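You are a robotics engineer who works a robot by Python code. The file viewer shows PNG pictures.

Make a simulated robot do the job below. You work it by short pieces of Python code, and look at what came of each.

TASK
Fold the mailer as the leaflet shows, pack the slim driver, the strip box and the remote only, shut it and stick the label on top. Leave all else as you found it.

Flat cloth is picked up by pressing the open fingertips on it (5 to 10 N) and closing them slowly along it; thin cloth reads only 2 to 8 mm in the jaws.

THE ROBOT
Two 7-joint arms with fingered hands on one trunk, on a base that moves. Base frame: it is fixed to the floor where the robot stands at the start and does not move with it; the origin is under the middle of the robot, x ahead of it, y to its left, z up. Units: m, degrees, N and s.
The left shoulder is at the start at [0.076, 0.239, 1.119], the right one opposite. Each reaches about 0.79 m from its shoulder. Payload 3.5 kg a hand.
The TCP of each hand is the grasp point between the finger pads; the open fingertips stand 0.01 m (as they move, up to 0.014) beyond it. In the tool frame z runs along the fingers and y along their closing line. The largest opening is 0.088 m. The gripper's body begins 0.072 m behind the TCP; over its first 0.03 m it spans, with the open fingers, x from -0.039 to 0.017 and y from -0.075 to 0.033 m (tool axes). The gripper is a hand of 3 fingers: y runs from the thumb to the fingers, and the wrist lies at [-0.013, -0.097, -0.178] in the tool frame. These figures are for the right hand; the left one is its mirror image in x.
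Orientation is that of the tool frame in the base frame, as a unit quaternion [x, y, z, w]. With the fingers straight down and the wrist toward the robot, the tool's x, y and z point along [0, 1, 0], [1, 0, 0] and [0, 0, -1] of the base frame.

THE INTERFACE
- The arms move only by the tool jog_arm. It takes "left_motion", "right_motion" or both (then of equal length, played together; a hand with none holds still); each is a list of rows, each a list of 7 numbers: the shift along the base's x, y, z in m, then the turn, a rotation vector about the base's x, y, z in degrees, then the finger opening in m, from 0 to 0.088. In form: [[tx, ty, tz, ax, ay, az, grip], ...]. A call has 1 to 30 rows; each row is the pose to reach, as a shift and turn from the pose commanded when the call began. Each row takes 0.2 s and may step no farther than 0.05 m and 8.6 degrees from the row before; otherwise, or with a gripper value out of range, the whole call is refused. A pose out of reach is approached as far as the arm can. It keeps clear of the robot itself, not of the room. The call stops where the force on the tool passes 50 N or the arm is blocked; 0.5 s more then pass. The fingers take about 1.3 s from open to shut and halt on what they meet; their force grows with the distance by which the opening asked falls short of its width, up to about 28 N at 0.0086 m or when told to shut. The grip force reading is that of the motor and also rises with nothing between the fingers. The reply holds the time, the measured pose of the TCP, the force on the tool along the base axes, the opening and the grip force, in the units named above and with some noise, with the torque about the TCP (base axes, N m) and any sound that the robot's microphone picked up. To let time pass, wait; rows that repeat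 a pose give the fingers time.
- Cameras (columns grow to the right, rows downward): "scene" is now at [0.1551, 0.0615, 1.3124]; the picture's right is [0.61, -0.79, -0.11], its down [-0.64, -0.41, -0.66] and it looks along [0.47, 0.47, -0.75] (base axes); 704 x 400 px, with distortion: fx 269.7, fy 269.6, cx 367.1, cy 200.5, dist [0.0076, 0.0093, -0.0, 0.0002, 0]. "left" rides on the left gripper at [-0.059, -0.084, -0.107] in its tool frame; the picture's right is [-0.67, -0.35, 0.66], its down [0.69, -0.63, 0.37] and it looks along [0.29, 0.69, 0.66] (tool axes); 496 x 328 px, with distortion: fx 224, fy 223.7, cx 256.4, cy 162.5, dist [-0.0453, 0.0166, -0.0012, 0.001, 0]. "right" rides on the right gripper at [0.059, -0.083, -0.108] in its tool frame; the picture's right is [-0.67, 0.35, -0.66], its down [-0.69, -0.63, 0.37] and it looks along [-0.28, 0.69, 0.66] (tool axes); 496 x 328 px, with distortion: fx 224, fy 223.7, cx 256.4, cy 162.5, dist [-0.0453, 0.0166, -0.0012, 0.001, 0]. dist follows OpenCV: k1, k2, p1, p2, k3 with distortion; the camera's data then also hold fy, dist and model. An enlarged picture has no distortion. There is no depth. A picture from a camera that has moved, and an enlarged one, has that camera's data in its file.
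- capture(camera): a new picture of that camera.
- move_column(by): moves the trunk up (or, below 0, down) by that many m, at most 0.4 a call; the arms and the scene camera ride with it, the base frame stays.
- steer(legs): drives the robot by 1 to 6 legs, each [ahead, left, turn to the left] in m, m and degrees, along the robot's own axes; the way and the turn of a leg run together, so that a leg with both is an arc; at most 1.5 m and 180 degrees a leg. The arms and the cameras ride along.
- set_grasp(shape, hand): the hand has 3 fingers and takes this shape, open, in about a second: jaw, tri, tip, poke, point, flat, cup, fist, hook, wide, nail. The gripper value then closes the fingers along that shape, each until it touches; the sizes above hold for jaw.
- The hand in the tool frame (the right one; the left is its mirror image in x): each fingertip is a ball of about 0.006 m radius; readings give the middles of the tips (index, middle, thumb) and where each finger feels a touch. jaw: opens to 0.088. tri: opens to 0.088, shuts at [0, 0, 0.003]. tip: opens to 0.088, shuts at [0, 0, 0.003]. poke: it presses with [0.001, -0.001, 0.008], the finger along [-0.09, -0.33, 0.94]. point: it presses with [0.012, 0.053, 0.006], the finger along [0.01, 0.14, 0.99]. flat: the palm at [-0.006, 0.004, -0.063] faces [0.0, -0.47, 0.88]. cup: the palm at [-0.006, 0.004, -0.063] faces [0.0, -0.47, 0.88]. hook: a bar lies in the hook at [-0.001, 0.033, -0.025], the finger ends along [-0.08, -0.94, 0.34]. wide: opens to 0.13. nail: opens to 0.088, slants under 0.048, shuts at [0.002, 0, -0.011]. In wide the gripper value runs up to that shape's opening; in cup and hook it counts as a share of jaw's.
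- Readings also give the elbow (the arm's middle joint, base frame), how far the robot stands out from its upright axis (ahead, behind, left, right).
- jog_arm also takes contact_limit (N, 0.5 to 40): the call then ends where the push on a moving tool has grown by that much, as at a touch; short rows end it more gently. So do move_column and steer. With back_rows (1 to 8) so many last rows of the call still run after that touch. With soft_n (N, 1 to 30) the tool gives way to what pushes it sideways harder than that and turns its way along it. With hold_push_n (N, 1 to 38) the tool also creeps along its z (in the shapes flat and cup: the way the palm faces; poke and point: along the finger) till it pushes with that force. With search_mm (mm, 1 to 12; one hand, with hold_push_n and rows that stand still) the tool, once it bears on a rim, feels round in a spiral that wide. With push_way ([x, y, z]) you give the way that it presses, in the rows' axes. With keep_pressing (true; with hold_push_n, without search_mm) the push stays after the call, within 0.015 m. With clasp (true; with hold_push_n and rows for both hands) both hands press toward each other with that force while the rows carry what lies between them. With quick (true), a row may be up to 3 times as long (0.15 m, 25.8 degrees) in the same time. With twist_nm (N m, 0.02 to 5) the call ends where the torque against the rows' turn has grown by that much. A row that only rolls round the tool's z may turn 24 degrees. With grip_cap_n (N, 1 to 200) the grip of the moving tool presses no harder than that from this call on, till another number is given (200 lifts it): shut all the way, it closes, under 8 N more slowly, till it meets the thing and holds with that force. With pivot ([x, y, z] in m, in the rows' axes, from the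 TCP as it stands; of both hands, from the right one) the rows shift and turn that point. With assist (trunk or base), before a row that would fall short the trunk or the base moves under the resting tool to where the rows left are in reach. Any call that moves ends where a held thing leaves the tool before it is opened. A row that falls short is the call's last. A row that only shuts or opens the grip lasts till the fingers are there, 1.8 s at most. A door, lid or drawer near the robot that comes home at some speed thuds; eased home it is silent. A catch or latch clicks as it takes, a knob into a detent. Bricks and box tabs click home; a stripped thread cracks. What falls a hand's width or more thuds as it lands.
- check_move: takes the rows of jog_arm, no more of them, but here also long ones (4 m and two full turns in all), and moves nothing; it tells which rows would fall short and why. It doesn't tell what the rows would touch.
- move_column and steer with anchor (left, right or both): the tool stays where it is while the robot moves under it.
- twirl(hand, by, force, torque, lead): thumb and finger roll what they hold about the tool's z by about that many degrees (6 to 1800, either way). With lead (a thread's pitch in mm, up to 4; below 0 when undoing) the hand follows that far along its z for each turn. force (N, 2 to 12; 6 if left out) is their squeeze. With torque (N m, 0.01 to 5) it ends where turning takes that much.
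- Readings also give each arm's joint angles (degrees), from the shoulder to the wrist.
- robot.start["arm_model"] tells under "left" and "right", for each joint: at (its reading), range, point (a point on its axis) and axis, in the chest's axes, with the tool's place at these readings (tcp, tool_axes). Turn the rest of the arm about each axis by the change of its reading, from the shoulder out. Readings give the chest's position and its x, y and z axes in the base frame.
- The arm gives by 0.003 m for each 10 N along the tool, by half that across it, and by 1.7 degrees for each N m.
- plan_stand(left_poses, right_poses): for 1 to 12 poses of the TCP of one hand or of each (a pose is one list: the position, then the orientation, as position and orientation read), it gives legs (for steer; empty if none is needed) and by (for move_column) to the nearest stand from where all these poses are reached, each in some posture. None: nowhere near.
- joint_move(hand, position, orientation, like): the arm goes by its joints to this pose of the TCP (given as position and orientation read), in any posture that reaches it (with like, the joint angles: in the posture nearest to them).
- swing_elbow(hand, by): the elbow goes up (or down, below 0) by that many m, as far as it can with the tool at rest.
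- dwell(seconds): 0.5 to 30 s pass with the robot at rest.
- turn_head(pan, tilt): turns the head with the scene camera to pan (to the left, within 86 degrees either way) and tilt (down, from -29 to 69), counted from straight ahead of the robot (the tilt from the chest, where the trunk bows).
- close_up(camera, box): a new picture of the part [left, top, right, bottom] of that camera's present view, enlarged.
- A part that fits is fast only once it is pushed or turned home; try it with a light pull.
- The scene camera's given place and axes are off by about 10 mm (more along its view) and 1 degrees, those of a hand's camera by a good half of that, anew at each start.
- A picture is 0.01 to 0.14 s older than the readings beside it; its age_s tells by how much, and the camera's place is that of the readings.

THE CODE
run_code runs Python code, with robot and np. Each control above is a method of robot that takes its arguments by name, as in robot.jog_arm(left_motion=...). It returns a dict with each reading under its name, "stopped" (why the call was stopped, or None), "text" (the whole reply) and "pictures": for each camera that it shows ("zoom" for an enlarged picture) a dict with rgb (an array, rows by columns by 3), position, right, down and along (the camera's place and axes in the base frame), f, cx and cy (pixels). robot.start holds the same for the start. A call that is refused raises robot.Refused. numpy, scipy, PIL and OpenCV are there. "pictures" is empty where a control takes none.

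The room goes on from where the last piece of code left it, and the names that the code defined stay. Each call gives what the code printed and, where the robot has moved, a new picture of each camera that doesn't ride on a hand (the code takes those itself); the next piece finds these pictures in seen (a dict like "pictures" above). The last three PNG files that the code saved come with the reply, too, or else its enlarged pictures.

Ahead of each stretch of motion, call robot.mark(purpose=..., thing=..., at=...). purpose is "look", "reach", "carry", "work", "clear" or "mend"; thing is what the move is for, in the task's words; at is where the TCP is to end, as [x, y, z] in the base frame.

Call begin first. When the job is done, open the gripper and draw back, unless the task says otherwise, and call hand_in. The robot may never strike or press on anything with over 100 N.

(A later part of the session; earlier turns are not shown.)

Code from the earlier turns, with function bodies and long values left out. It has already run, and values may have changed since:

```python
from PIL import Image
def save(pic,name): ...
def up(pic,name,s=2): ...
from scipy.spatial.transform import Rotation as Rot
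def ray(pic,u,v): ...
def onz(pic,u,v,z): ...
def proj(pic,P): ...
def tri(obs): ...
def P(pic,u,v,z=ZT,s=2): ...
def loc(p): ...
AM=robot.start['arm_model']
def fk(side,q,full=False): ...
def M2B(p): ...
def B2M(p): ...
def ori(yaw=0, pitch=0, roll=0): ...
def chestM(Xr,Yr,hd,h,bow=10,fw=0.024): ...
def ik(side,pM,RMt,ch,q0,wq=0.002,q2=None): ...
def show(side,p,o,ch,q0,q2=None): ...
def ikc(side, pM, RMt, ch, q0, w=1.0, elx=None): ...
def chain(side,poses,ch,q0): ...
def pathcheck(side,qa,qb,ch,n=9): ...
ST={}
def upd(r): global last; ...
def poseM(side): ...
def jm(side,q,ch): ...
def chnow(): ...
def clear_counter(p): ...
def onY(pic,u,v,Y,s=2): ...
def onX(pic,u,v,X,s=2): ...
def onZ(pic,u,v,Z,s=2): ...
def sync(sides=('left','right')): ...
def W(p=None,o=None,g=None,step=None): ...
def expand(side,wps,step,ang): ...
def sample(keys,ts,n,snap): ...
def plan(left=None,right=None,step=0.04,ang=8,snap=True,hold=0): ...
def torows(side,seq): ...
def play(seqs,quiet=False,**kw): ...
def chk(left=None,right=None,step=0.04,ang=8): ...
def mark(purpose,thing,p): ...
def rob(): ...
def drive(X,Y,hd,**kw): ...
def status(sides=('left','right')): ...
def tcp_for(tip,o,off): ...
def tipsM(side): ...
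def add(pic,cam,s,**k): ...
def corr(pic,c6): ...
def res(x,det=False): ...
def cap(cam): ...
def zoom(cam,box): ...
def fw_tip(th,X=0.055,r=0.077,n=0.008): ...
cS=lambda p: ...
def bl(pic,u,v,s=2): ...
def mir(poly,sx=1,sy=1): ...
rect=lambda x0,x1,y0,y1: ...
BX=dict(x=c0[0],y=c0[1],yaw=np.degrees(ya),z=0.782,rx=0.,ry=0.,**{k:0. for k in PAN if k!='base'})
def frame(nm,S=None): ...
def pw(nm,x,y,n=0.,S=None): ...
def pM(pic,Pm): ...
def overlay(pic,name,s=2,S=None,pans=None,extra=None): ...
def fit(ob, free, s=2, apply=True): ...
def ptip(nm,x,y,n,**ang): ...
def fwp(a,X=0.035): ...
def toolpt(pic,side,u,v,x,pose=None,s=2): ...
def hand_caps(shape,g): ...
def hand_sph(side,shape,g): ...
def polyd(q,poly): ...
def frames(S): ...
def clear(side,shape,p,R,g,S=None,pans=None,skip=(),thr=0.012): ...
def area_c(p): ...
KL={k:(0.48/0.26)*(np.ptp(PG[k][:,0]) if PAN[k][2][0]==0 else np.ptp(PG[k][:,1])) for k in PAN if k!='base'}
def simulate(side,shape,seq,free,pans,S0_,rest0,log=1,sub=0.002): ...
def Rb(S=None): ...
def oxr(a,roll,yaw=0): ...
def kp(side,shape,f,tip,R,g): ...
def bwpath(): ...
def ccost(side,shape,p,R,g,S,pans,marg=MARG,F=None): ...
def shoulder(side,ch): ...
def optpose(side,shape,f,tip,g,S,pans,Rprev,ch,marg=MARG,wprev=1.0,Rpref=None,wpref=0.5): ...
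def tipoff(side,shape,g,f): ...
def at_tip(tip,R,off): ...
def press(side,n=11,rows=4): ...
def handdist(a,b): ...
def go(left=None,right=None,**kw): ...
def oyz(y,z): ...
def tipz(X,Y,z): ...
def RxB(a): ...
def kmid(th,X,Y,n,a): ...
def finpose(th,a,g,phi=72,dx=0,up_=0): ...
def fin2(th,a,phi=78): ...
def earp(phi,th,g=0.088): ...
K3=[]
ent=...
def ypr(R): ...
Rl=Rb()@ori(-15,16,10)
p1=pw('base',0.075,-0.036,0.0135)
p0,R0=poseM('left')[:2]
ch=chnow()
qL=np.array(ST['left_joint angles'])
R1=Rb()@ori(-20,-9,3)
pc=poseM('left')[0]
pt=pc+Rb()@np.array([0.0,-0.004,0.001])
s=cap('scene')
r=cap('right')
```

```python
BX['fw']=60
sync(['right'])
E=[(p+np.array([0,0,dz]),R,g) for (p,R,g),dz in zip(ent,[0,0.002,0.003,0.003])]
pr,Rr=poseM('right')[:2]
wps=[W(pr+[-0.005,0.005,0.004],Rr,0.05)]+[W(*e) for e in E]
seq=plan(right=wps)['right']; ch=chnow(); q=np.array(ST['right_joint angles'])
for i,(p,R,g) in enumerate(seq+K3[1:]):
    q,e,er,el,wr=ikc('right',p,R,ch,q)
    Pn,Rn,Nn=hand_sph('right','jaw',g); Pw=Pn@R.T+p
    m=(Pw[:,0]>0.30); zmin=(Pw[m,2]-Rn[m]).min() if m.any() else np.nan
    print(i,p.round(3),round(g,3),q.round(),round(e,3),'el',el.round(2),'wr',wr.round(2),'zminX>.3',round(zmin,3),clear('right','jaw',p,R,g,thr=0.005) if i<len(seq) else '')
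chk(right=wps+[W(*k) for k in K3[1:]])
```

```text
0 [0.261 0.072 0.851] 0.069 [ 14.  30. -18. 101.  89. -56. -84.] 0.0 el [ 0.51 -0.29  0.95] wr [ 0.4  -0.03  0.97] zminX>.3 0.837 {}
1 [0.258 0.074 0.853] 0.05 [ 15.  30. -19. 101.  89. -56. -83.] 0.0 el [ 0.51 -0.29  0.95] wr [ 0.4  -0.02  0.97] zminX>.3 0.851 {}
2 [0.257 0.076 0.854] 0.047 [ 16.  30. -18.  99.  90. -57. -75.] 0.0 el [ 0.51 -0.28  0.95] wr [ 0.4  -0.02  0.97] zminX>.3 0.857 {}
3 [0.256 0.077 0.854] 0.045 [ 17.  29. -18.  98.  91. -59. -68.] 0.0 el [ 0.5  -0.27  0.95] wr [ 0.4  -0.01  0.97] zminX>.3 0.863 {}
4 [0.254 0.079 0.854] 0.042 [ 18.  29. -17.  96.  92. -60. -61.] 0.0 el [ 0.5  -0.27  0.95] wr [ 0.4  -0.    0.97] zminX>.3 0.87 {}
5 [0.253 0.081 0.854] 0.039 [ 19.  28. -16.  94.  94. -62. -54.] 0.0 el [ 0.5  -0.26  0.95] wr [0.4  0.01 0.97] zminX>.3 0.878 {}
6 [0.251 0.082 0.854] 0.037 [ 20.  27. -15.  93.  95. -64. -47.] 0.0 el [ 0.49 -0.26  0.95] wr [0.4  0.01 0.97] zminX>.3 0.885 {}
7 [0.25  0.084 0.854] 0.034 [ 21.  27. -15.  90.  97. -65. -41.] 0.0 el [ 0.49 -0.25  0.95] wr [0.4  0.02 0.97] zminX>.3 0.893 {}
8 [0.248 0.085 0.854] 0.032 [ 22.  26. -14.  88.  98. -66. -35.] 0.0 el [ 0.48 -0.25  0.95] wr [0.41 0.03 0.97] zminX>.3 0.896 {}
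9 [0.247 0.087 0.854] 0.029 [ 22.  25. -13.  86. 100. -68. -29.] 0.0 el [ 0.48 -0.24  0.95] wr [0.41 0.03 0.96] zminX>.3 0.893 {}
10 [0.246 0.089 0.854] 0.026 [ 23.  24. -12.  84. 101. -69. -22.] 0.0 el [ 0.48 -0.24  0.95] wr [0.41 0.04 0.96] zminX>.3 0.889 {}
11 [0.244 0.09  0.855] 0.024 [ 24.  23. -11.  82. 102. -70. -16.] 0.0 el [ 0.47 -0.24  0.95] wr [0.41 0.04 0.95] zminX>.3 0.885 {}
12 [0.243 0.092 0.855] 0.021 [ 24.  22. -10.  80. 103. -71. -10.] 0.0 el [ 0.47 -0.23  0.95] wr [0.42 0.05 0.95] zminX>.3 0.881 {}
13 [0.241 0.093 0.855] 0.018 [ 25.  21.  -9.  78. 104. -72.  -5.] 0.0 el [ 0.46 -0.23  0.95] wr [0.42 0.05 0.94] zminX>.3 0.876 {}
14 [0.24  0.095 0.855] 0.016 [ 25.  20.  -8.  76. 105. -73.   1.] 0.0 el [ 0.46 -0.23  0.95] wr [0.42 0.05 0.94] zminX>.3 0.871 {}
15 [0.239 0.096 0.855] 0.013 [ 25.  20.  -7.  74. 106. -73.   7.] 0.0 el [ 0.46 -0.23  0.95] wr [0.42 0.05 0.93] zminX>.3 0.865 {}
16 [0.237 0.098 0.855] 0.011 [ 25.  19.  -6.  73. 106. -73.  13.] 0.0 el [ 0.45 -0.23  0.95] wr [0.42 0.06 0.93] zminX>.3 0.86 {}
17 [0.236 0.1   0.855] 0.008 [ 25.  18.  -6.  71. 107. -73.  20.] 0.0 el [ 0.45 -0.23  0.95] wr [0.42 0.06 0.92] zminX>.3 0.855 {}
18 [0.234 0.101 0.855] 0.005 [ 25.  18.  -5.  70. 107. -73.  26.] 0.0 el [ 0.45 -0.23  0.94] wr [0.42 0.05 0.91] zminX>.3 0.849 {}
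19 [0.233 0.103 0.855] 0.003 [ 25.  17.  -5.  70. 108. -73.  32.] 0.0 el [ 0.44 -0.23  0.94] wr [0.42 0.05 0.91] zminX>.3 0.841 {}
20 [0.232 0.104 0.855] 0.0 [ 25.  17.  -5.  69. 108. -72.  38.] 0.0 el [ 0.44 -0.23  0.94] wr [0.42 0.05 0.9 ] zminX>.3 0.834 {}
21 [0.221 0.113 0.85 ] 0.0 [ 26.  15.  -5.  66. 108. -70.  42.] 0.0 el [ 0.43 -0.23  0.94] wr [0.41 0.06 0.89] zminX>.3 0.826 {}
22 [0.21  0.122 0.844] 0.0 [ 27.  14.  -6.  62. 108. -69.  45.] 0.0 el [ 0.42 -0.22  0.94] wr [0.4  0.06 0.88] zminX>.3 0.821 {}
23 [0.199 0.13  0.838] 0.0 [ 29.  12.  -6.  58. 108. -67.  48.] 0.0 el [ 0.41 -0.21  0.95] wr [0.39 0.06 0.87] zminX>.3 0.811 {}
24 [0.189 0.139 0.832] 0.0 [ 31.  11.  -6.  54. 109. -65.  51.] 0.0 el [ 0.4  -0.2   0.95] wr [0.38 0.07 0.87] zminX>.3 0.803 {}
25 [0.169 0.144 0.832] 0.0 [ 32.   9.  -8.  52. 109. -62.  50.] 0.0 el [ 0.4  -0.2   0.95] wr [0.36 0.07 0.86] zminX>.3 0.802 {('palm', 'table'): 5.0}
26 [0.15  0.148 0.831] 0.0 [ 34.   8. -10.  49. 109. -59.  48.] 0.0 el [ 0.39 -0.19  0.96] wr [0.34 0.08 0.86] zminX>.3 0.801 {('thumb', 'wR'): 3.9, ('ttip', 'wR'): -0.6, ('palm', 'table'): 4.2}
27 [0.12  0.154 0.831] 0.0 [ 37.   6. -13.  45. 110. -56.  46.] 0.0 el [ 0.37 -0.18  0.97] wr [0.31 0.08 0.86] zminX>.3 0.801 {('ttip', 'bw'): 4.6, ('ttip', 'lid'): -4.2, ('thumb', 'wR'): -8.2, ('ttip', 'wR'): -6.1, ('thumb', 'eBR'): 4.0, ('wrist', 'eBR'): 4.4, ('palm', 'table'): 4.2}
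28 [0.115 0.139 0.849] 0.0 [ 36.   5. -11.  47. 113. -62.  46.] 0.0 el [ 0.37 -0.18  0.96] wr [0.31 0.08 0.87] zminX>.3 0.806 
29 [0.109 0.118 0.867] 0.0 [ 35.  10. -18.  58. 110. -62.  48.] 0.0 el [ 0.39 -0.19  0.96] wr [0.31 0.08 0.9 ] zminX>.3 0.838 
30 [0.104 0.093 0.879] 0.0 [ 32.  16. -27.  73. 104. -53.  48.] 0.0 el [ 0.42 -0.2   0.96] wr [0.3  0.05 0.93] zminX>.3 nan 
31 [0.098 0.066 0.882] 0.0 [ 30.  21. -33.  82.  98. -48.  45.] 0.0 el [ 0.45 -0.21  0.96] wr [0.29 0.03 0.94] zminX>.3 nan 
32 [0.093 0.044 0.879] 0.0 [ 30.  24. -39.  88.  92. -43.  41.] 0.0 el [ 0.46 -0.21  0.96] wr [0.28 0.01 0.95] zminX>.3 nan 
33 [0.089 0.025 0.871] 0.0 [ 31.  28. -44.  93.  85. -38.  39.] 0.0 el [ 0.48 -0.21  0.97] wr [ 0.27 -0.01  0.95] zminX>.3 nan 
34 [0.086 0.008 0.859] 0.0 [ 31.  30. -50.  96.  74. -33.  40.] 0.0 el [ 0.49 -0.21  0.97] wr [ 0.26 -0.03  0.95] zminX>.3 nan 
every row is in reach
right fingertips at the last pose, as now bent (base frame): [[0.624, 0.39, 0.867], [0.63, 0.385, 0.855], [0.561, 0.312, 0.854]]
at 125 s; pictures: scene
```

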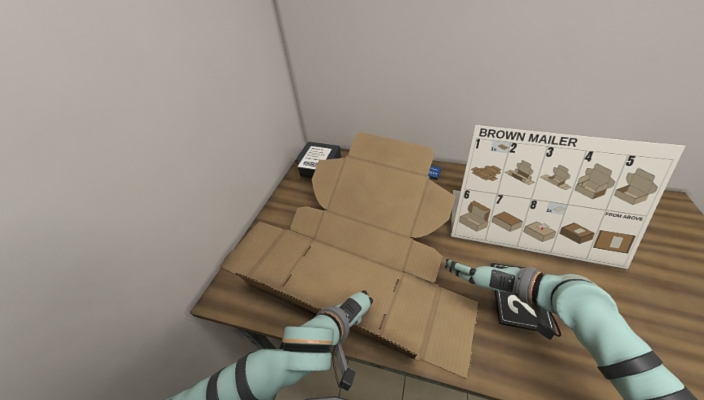

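```python
z=zoom('scene',[470,240,590,350]); up(z,'z.png') if False else Image.fromarray(z['rgb']).save('z.png')
print(z['rgb'].shape)
for i,(p,R,g) in enumerate(seq[18:]):
    Pn,Rn,Nn=hand_sph('right','jaw',g); Pw=Pn@R.T+p
    d=np.maximum(0.325-Pw[:,0],0); m=(d<Rn)&(Pw[:,1]<0.16)
    if m.any():
        zz=Pw[m,2]-np.sqrt(Rn[m]**2-d[m]**2); print(i,zz.min().round(3),Nn[m][zz.argmin()],Pw[m][zz.argmin()].round(3))
```

```text
(397, 704, 3)
0 0.849 wrist [0.364 0.079 0.89 ]
1 0.844 wrist [0.363 0.078 0.885]
2 0.84 wrist [0.362 0.076 0.881]
3 0.83 wrist [0.351 0.082 0.871]
4 0.821 wrist [0.4   0.06  0.883]
5 0.811 wrist [0.388 0.064 0.873]
6 0.803 wrist [0.376 0.068 0.865]
7 0.802 wrist [0.357 0.073 0.864]
8 0.801 wrist [0.337 0.077 0.863]
9 0.804 wrist [0.308 0.083 0.863]
at 125 s; pictures: z.png
```

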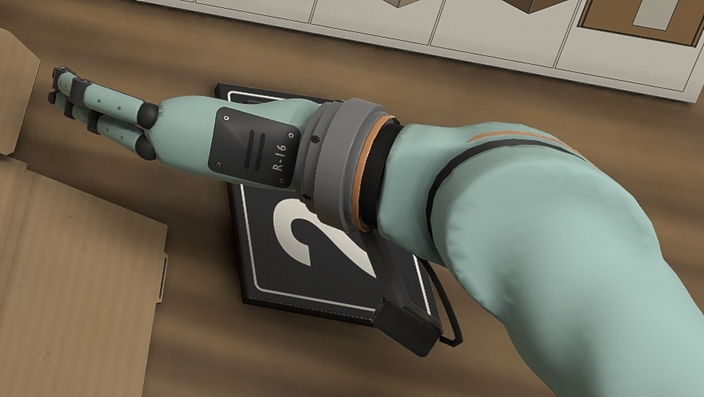

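```python
mark('reach','mailer back wall',E[-1][0])
go(right=wps[1:],ang=8.4,snap=False)
s=cap('scene'); overlay(s,'s.png')
r=cap('right'); overlay(r,'r.png')
```

```text
t 129.8 stopped: None
right p [0.1205 0.1557 0.8287] ypr [-93.2 -99.1  50.4] F [ 0.1  0.  -1.1] w 0.0 gf 28.4 el [ 0.4  -0.16  0.98] q [ 40  15 -36  47 132 -44  39]
  > left_touch: [-, -, [-0.0082, -0.0311, -0.0751]]
  > right_touch: [-, -, [0.0079, -0.0248, -0.0373]]
at 130 s; pictures: scene, s.png, r.png
```

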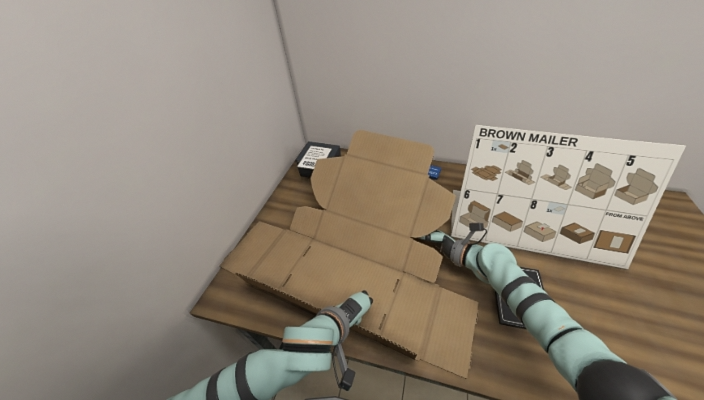

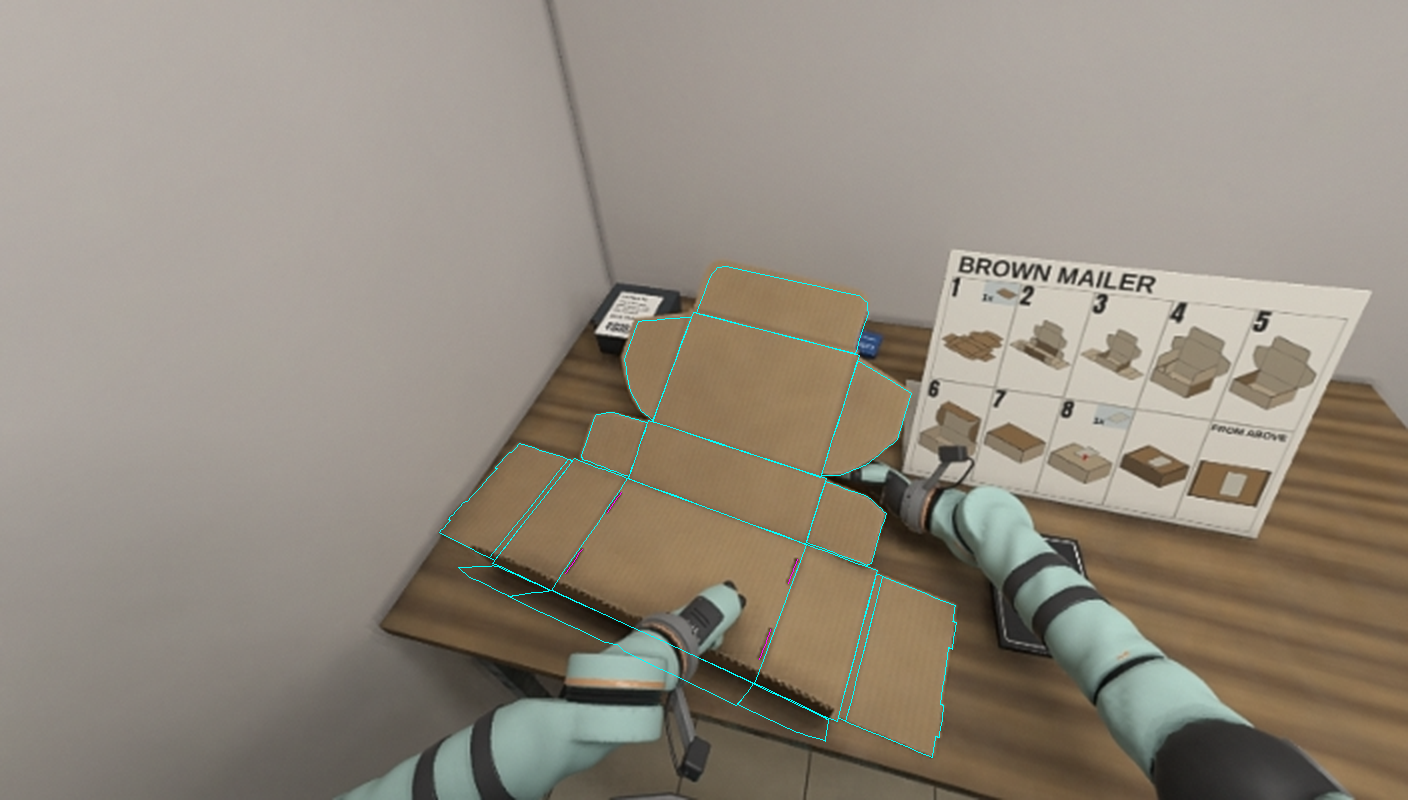

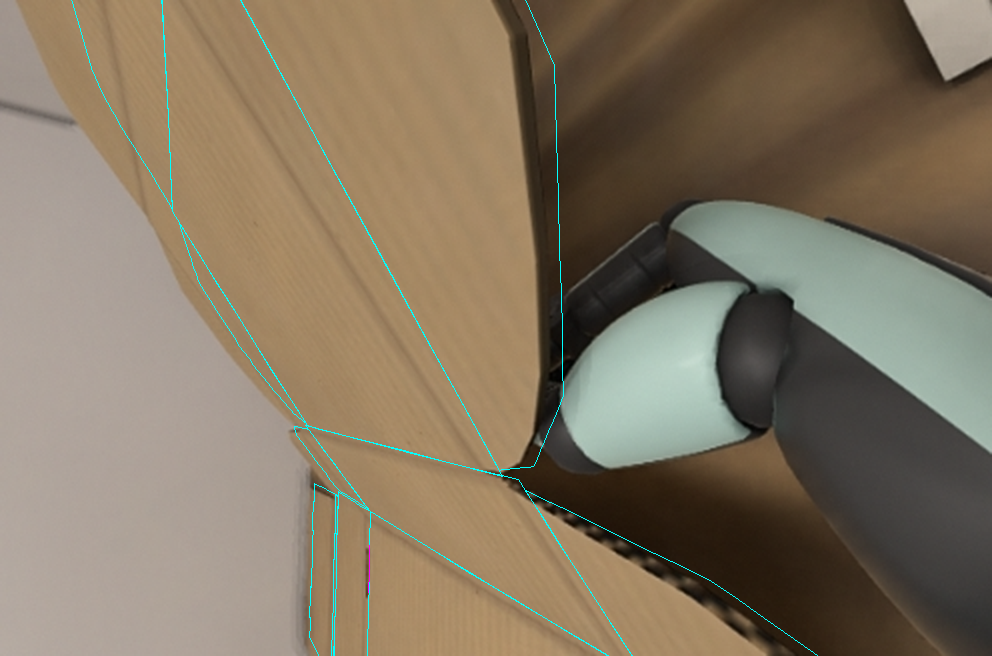

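```python
BX['fw']=73
mark('work','mailer back wall',K3[-1][0])
go(right=[W(*k) for k in K3[1:6]],step=0.012,ang=6,snap=False)
status()
BX['bw']=113; BX['lid']=0
s=cap('scene'); overlay(s,'s.png')
r=cap('right'); overlay(r,'r.png')
```

```text
t 132.6 stopped: None
right p [0.0933 0.0453 0.8789] ypr [  1.5 -17.3  66.4] F [2.5 5.2 1.5] w 0.0 gf 5.3 el [ 0.49 -0.18  0.99] q [ 37  33 -52  89  97 -29  40]
  > left_touch: [-, -, [-0.0072, -0.0311, -0.0749]]
t 132.6 stopped: None
left p [ 0.0368 -0.0549  0.7938] ypr [-26.2  14.4   9.3] F [-3.  -1.4 22.1] w 0.0 gf 28.2 el [-0.23 -0.37  0.92] q [  1  28 -44 122   4 -66  46]
right p [0.0933 0.0453 0.8789] ypr [  1.5 -17.3  66.4] F [2.5 5.2 1.5] w 0.0 gf 5.3 el [ 0.49 -0.18  0.99] q [ 37  33 -52  89  97 -29  40]
  > left_touch: [-, -, [-0.0072, -0.0311, -0.0749]]
at 133 s; pictures: scene, s.png, r.png
```

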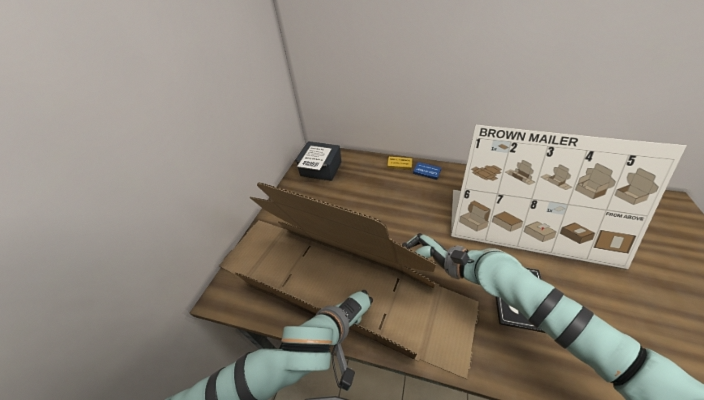

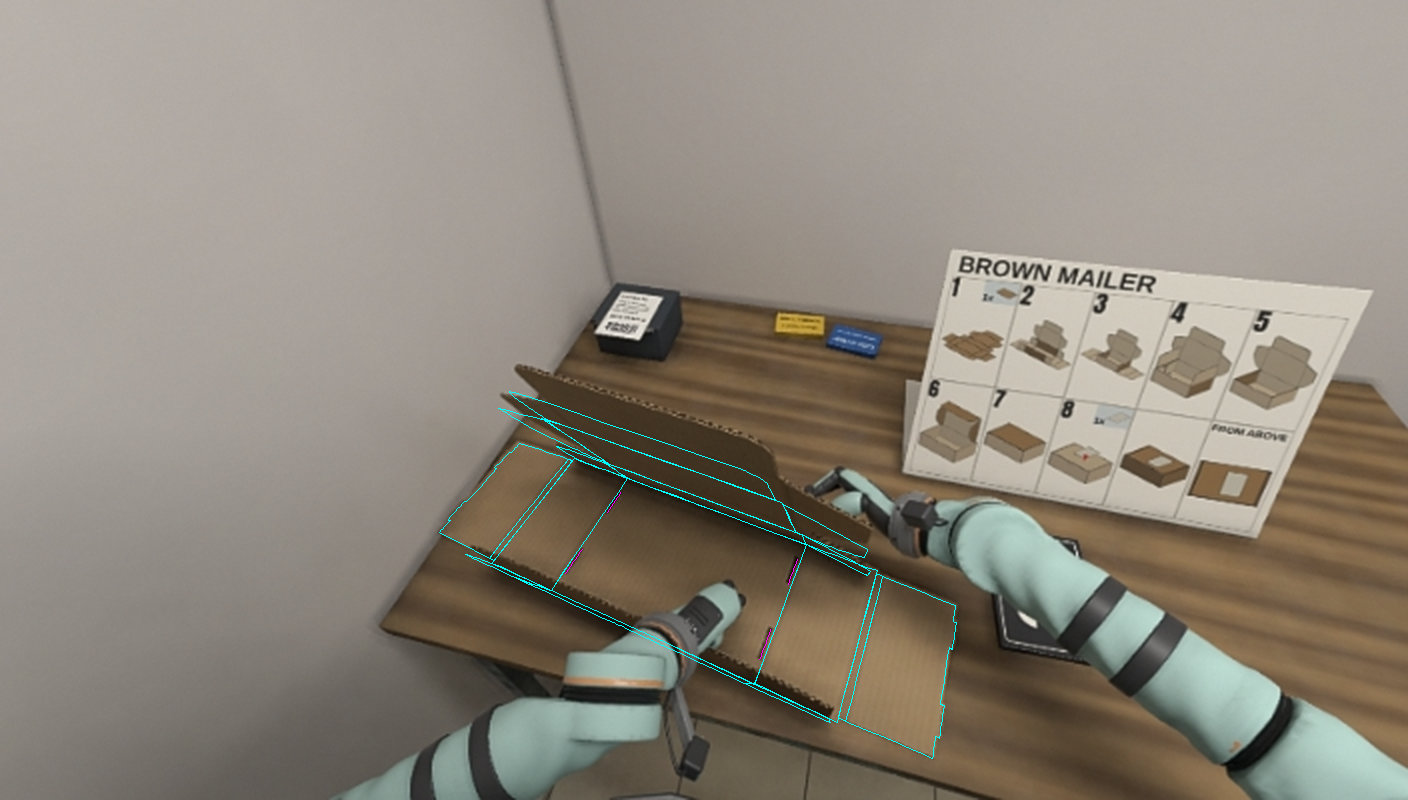

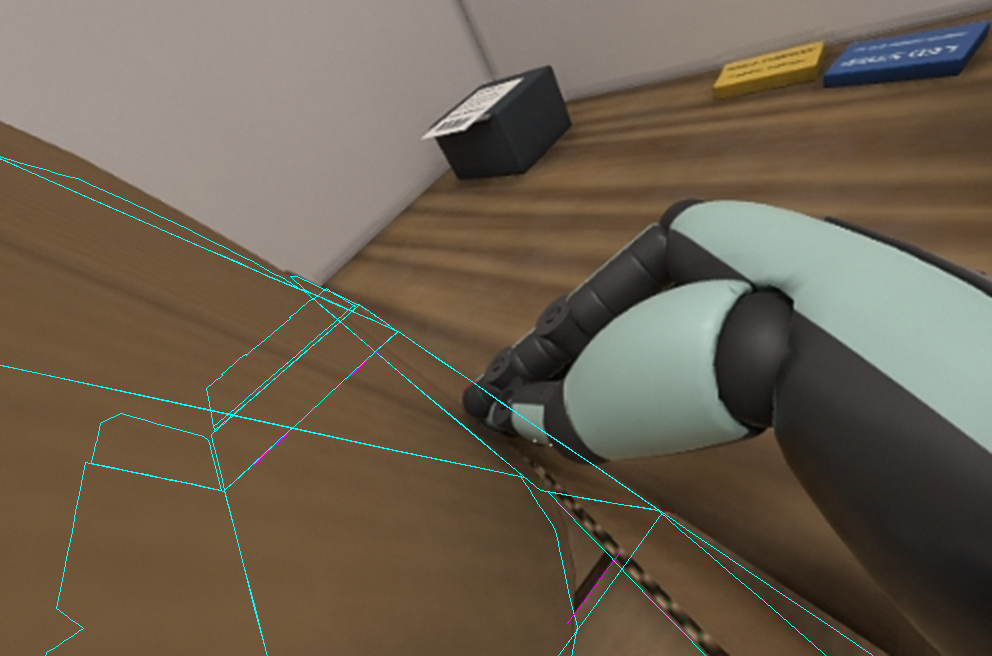

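```python
go(right=[W(*k) for k in K3[6:]],step=0.009,ang=5,snap=False,hold=1)
status()
BX['bw']=134; BX['lid']=0; BX['fw']=78
s=cap('scene'); overlay(s,'s.png')
r=cap('right'); overlay(r,'r.png')
l=cap('left'); overlay(l,'l.png')
```

```text
t 137.0 stopped: None
right p [0.084  0.0104 0.8583] ypr [30.6  8.8 52.1] F [0.7 3.  1.6] w 0.0 gf 5.0 el [ 0.49 -0.2   0.98] q [ 34  33 -54  97  72 -28  43]
  > left_touch: [-, -, [-0.008, -0.031, -0.0762]]
t 137.0 stopped: None
left p [ 0.0339 -0.0531  0.7932] ypr [-26.1  14.3   9.6] F [-1.7 -2.2 21.5] w 0.0 gf 27.9 el [-0.23 -0.37  0.92] q [  1  28 -44 122   4 -65  46]
right p [0.084  0.0104 0.8583] ypr [30.6  8.8 52.1] F [0.7 3.  1.6] w 0.0 gf 5.0 el [ 0.49 -0.2   0.98] q [ 34  33 -54  97  72 -28  43]
  > left_touch: [-, -, [-0.008, -0.031, -0.0762]]
at 138 s; pictures: scene, s.png, r.png, l.png
```

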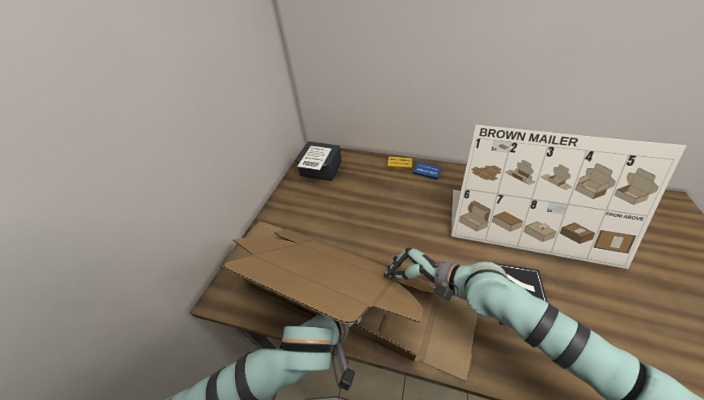

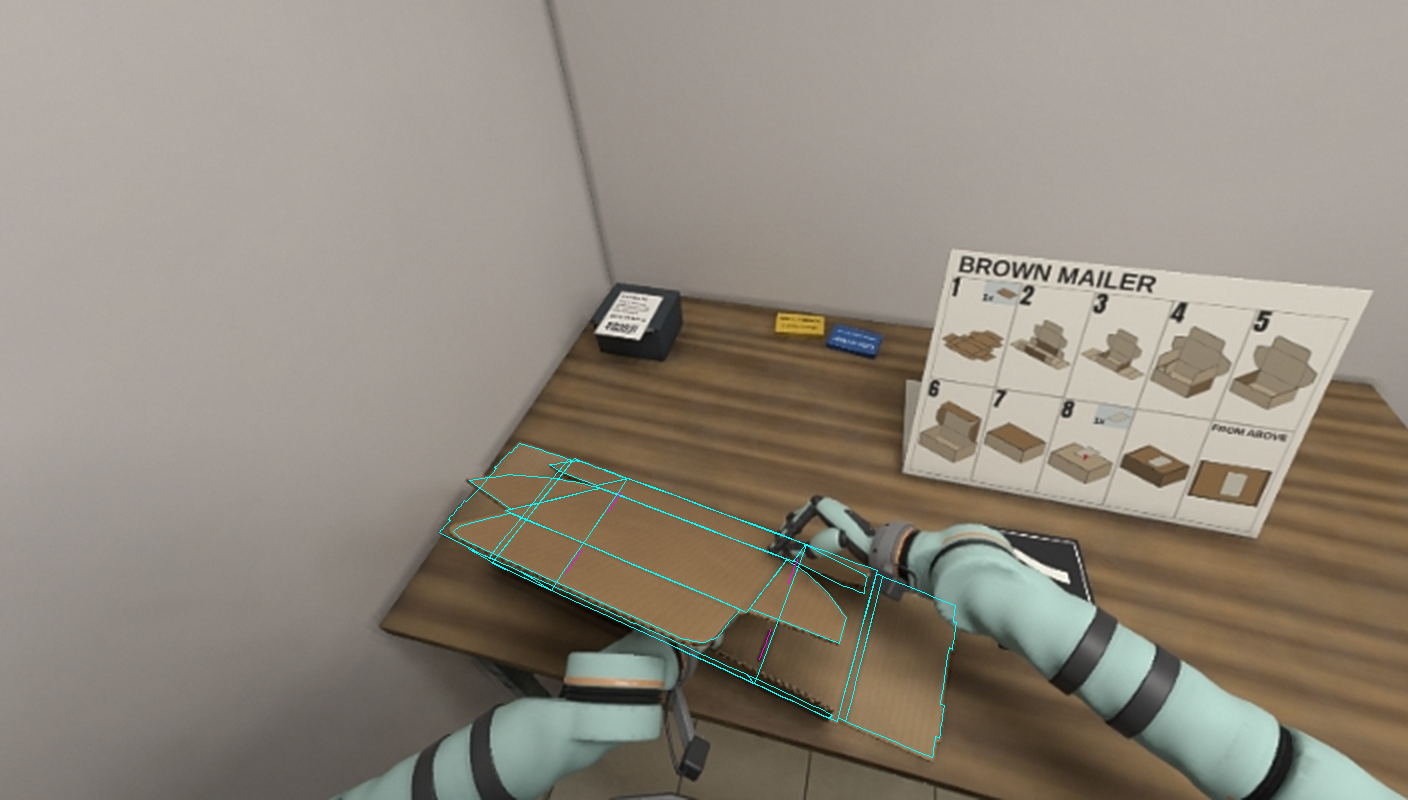

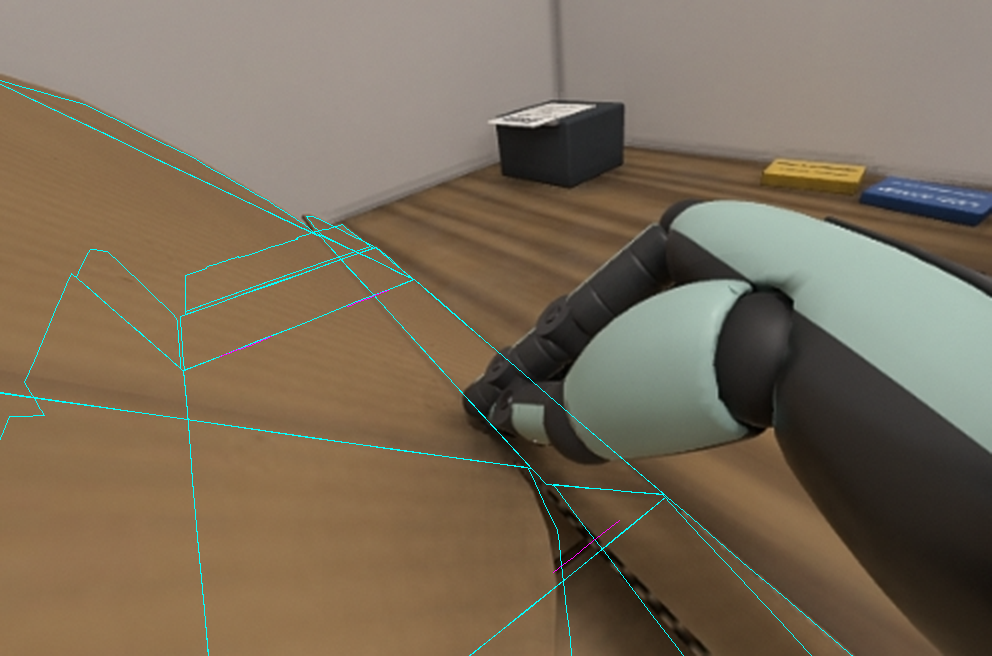

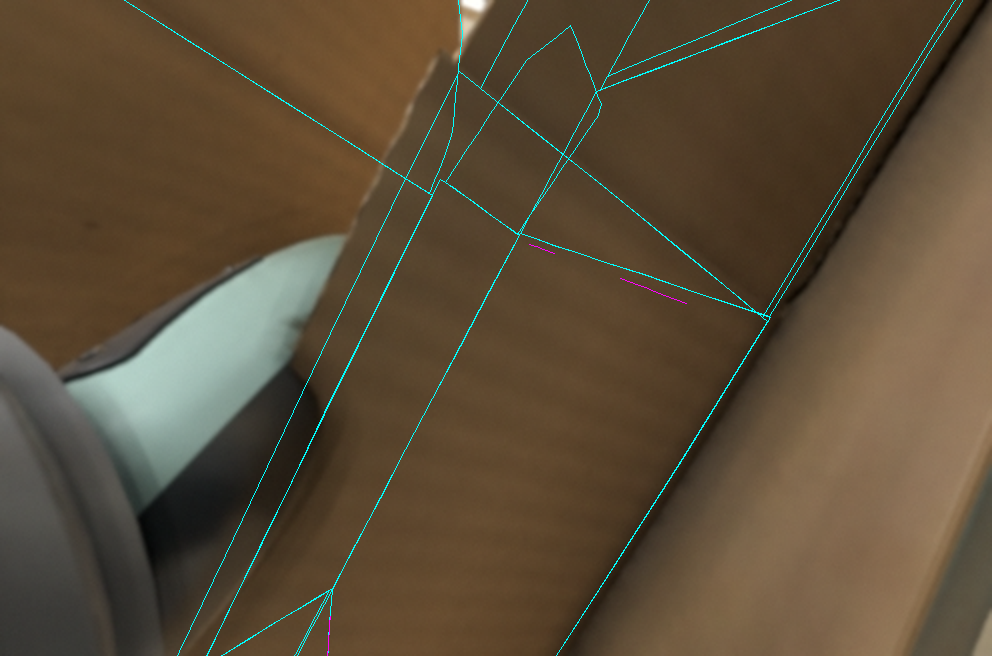

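```python
print(AM['right']['range']); print(AM['left']['range'])
Pn,Rn,Nn=hand_sph('right','jaw',0)
for a,b,c in zip(Pn,Rn,Nn): print(c,a.round(3),round(b,3))
print(KL)
```

```text
[[-66.0, 170.0], [-23.0, 147.0], [-147.0, 147.0], [2.0, 144.0], [-164.0, 164.0], [-164.0, 164.0], [-172.0, 172.0]]
[[-66.0, 170.0], [-23.0, 147.0], [-147.0, 147.0], [2.0, 144.0], [-164.0, 164.0], [-164.0, 164.0], [-172.0, 172.0]]
ttip [ 0.    -0.006  0.003] 0.006
ttip [ 0.    -0.008 -0.   ] 0.006
ttip [ 0.    -0.01  -0.003] 0.006
ttip [ 0.    -0.012 -0.006] 0.006
ttip [ 0.    -0.013 -0.01 ] 0.006
ttip [ 0.    -0.015 -0.013] 0.006
ttip [ 0.    -0.016 -0.016] 0.006
thumb [ 0.    -0.016 -0.016] 0.007
thumb [ 0.    -0.018 -0.02 ] 0.007
thumb [ 0.    -0.02  -0.023] 0.007
thumb [ 0.    -0.022 -0.027] 0.007
thumb [ 0.    -0.024 -0.03 ] 0.007
thumb [ 0.    -0.025 -0.034] 0.007
thumb [ 0.    -0.027 -0.037] 0.007
thumb [ 0.    -0.029 -0.041] 0.007
thumb [ 0.    -0.029 -0.041] 0.012
thumb [ 0.    -0.027 -0.047] 0.012
thumb [ 0.    -0.024 -0.053] 0.012
thumb [ 0.    -0.022 -0.058] 0.012
thumb [ 0.    -0.019 -0.064] 0.012
thumb [ 0.    -0.016 -0.07 ] 0.012
thumb [ 0.    -0.014 -0.076] 0.012
itip [0.005 0.006 0.003] 0.006
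itip [0.005 0.008 0.001] 0.006
itip [ 0.005  0.01  -0.002] 0.006
itip [ 0.005  0.013 -0.004] 0.006
itip [ 0.005  0.015 -0.007] 0.006
itip [ 0.005  0.018 -0.009] 0.006
index [ 0.005  0.018 -0.009] 0.007
index [ 0.005  0.02  -0.012] 0.007
index [ 0.005  0.022 -0.015] 0.007
index [ 0.005  0.025 -0.018] 0.007
index [ 0.005  0.027 -0.02 ] 0.007
index [ 0.005  0.03  -0.023] 0.007
index [ 0.005  0.032 -0.026] 0.007
index [ 0.005  0.032 -0.026] 0.007
index [ 0.005  0.032 -0.03 ] 0.007
index [ 0.005  0.032 -0.034] 0.007
index [ 0.005  0.032 -0.039] 0.007
index [ 0.005  0.032 -0.043] 0.007
index [ 0.005  0.032 -0.047] 0.007
index [ 0.005  0.032 -0.051] 0.007
index [ 0.005  0.032 -0.056] 0.007
index [ 0.005  0.032 -0.06 ] 0.007
index [ 0.005  0.032 -0.064] 0.007
mid [-0.014  0.03  -0.066] 0.007
mid [-0.014  0.03  -0.062] 0.007
mid [-0.013  0.03  -0.058] 0.007
mid [-0.013  0.031 -0.054] 0.007
mid [-0.013  0.031 -0.05 ] 0.007
mid [-0.012  0.031 -0.046] 0.007
mid [-0.012  0.031 -0.042] 0.007
mid [-0.012  0.031 -0.038] 0.007
mid [-0.012  0.032 -0.034] 0.007
mid [-0.011  0.032 -0.03 ] 0.007
mid [-0.011  0.032 -0.026] 0.007
mid [-0.011  0.032 -0.026] 0.007
mid [-0.011  0.03  -0.023] 0.007
mid [-0.011  0.027 -0.02 ] 0.007
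mid [-0.01   0.025 -0.018] 0.007
mid [-0.01   0.022 -0.015] 0.007
mid [-0.01   0.02  -0.012] 0.007
mid [-0.01   0.018 -0.009] 0.007
mtip [-0.01   0.018 -0.009] 0.006
mtip [-0.01   0.015 -0.007] 0.006
mtip [-0.01   0.013 -0.004] 0.006
mtip [-0.009  0.01  -0.002] 0.006
mtip [-0.009  0.008  0.001] 0.006
mtip [-0.009  0.006  0.003] 0.006
palm [ 0.004  0.024 -0.07 ] 0.013
palm [ 0.004  0.018 -0.074] 0.013
palm [ 0.003  0.011 -0.077] 0.013
palm [ 0.003  0.005 -0.08 ] 0.013
palm [ 0.002 -0.002 -0.084] 0.013
palm [ 0.002 -0.008 -0.088] 0.013
palm [ 0.002 -0.014 -0.091] 0.013
palm [ 0.001 -0.021 -0.094] 0.013
palm [ 0.001 -0.027 -0.098] 0.013
palm [ 0.    -0.034 -0.102] 0.013
palm [ 0.    -0.04  -0.105] 0.013
palm [-0.014  0.024 -0.07 ] 0.013
palm [-0.015  0.018 -0.074] 0.013
palm [-0.016  0.011 -0.077] 0.013
palm [-0.017  0.005 -0.08 ] 0.013
palm [-0.018 -0.002 -0.084] 0.013
palm [-0.019 -0.008 -0.088] 0.013
palm [-0.02  -0.014 -0.091] 0.013
palm [-0.021 -0.021 -0.094] 0.013
palm [-0.022 -0.027 -0.098] 0.013
palm [-0.023 -0.034 -0.102] 0.013
palm [-0.024 -0.04  -0.105] 0.013
wrist [-0.013 -0.056 -0.123] 0.041
wrist [-0.013 -0.068 -0.139] 0.041
wrist [-0.013 -0.08  -0.155] 0.041
wrist [-0.013 -0.097 -0.178] 0.062
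cam [ 0.064 -0.094 -0.118] 0.022
cam [ 0.06  -0.094 -0.12 ] 0.01
cam [ 0.055 -0.092 -0.121] 0.01
cam [ 0.05  -0.089 -0.121] 0.01
cam [ 0.045 -0.087 -0.122] 0.01
cam [ 0.04  -0.084 -0.122] 0.01
cam [ 0.035 -0.082 -0.123] 0.01
cam [ 0.03  -0.08  -0.124] 0.01
cam [ 0.025 -0.077 -0.124] 0.01
cam [ 0.02  -0.075 -0.125] 0.01
{'fw': np.float64(0.48), 'bw': np.float64(0.48), 'lid': np.float64(0.4530461538461538), 'tuck': np.float64(0.432), 'wL': np.float64(0.2935384615384616), 'eFL': np.float64(0.1476923076923077), 'eBL': np.float64(0.1476923076923077), 'sL': np.float64(0.32307692307692304), 'tL': np.float64(0.3083076923076923), 'iL': np.float64(0.3083076923076923), 'wR': np.float64(0.2935384615384616), 'eFR': np.float64(0.1476923076923077), 'eBR': np.float64(0.1476923076923077), 'sR': np.float64(0.32307692307692304), 'tR': np.float64(0.3083076923076923), 'iR': np.float64(0.3083076923076923)}
at 138 s; pictures: none, as the robot has not moved
```

```python
def rotabout(pose,axp,axd,deg):
    Q=Rot.from_rotvec(np.radians(deg)*np.array(axd)/np.linalg.norm(axd)).as_matrix(); p,R,g=pose
    return (axp+Q@(p-axp),Q@R,g)
axp=pw('base',0,0.0878); axd=Rb()@np.array([1.,0,0])
k9=rotabout(K3[7],axp,axd,4.5)
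print(k9[0],clear('right','jaw',*k9,dict(BX,bw=139),thr=0.005))
pl_,Rl_=poseM('left')[:2]; print(clear('left','jaw',pl_,Rl_,0,dict(BX,bw=139),thr=0.008))
go(right=[W(k9[0],K3[7][1],0)],step=0.005,hold=1)
s=cap('scene'); BX['bw']=138.5; overlay(s,'s1.png')
mark('clear','mailer back wall',K3[3][0])
go(right=[W(*K3[6]),W(*K3[5]),W(K3[4][0]+Rb()@np.array([0,0.002,0]),K3[5][1],0),W(K3[3][0]+Rb()@np.array([0.005,0.004,0]),K3[5][1],0)],step=0.018,snap=False)
BX['bw']=92
s=cap('scene'); overlay(s,'s.png')
r=cap('right'); overlay(r,'r.png')
```

```text
[0.0844 0.0021 0.8543] {('mtip', 'bw'): 1.6, ('mtip', 'lid'): 1.5, ('ttip', 'lid'): -4.0, ('thumb', 'wR'): 3.1, ('ttip', 'wR'): -0.7}
{('itip', 'base'): 1.1, ('mtip', 'base'): 3.5, ('ttip', 'base'): -1.0, ('thumb', 'fw'): 1.3, ('wrist', 'fw'): -3.1, ('palm', 'fw'): 1.8, ('mid', 'lid'): 5.8, ('palm', 'lid'): 2.5, ('wrist', 'tuck'): -8.6, ('itip', 'table'): 4.1, ('mtip', 'table'): 6.5, ('ttip', 'table'): 2.0}
t 141.0 stopped: None
right p [0.0834 0.0052 0.855 ] ypr [30.5  8.9 52.2] F [1.3 4.9 4.2] w 0.0 gf 5.2 el [ 0.49 -0.2   0.98] q [ 33  33 -54  98  71 -28  43]
  > left_touch: [-, -, [-0.0082, -0.0317, -0.0764]]
  > right_touch: [-, [-0.01, 0.0013, 0.0077], -]
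t 142.6 stopped: None
right p [0.11   0.0974 0.8798] ypr [  1.8 -17.3  66.4] F [-1.1  0.2 -0.7] w 0.0 gf 13.8 el [ 0.47 -0.16  1.  ] q [ 41  29 -47  76 114 -37  26]
  > left_touch: [-, -, [-0.0087, -0.0307, -0.0766]]
at 144 s; pictures: scene, s1.png, s.png, r.png
```

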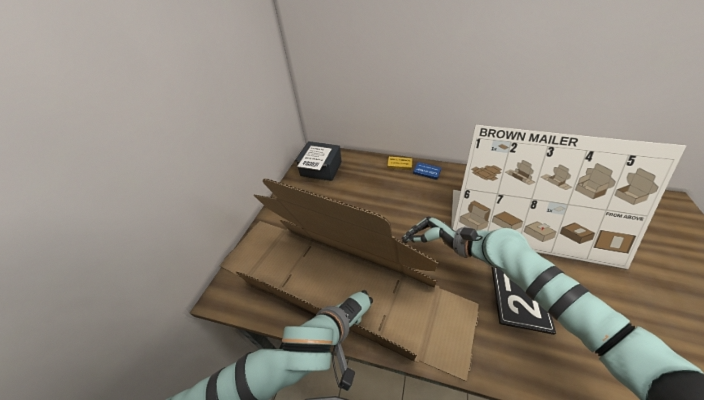

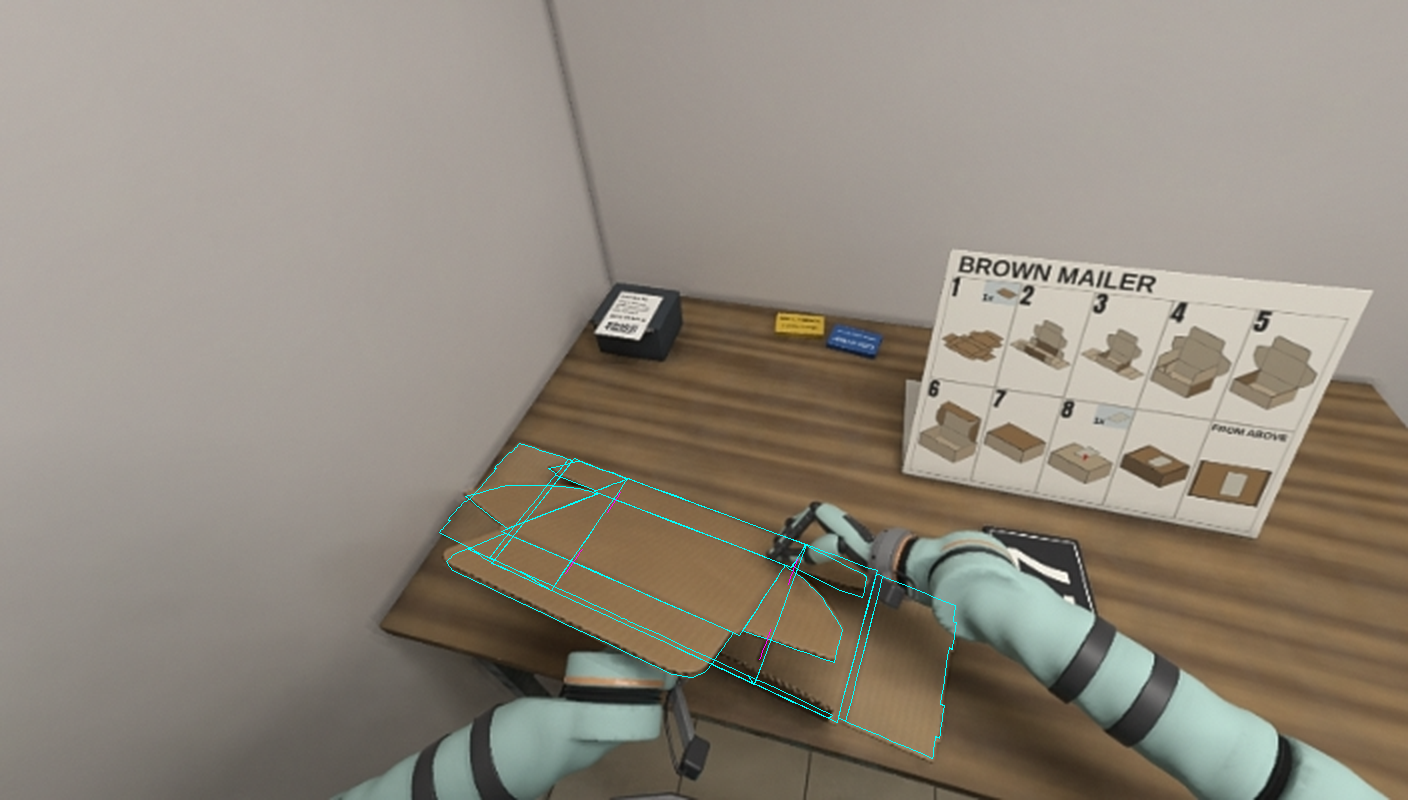

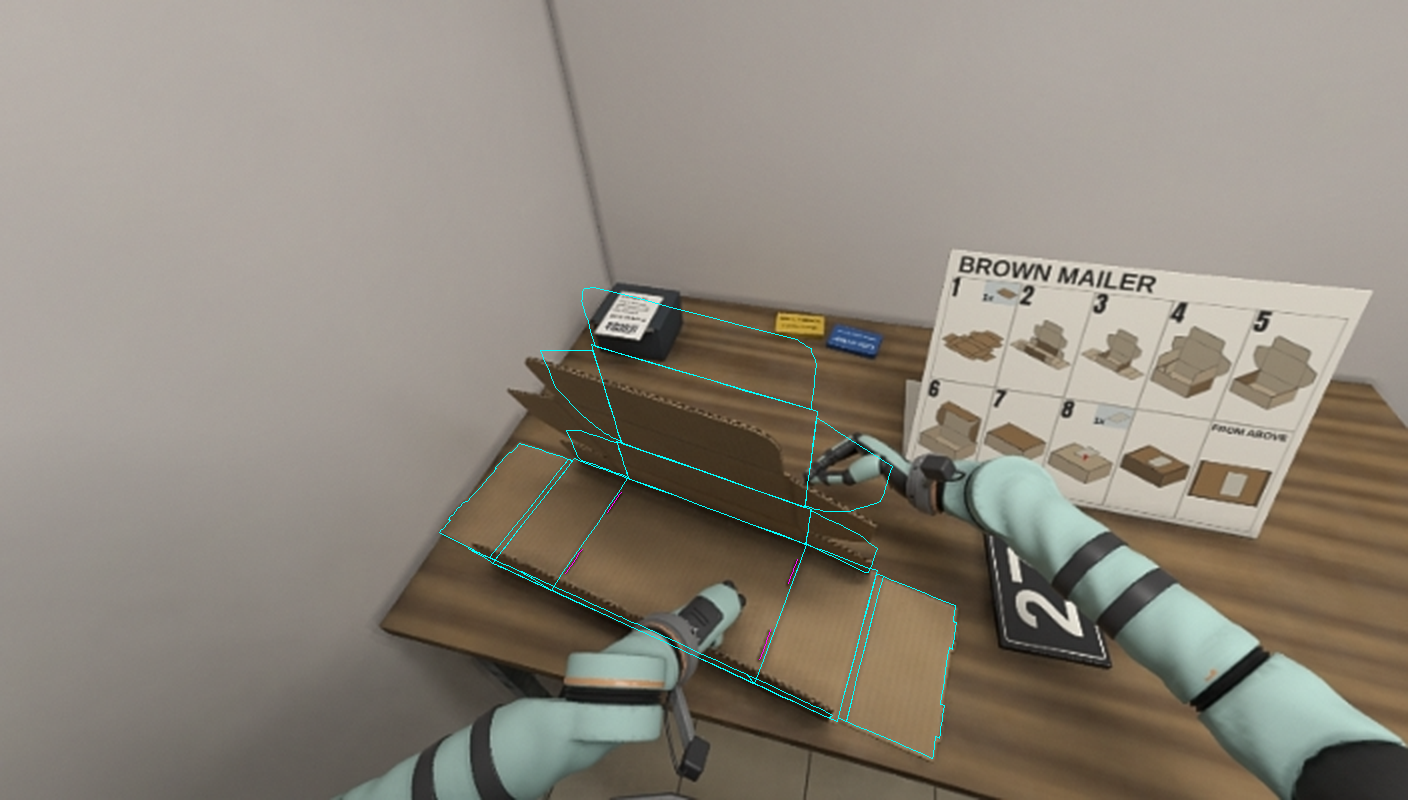

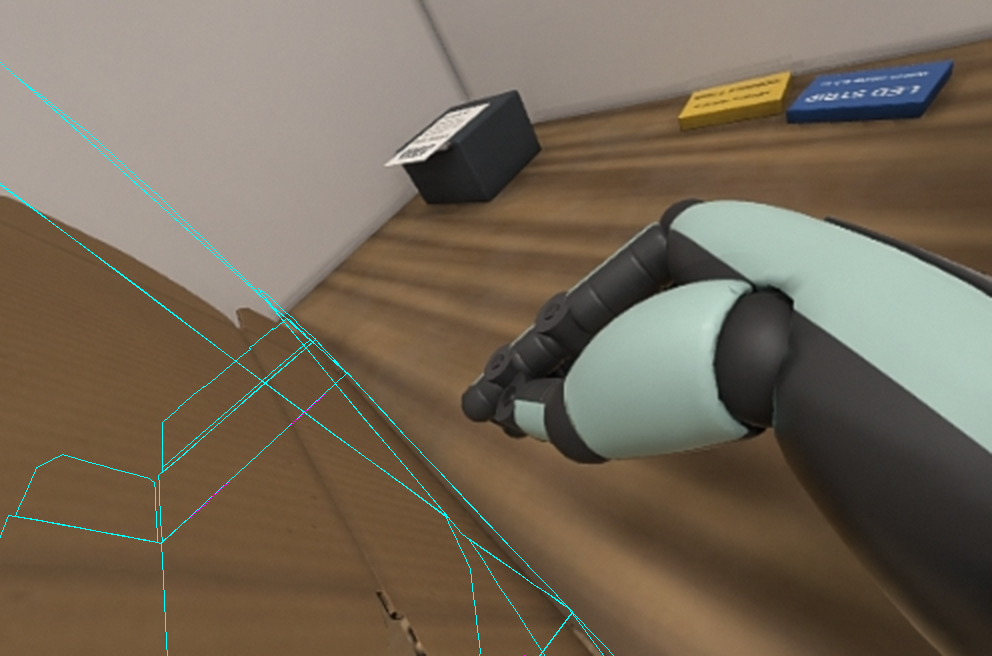

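```python
s=cap('scene'); l=cap('left')
BX['bw']=108
z1=zoom('scene',[240,160,460,300]); overlay(z1,'z1.png')
overlay(l,'l.png')
r=cap('right'); overlay(r,'r.png')
```

```text
at 145 s; pictures: z1.png, l.png, r.png
```

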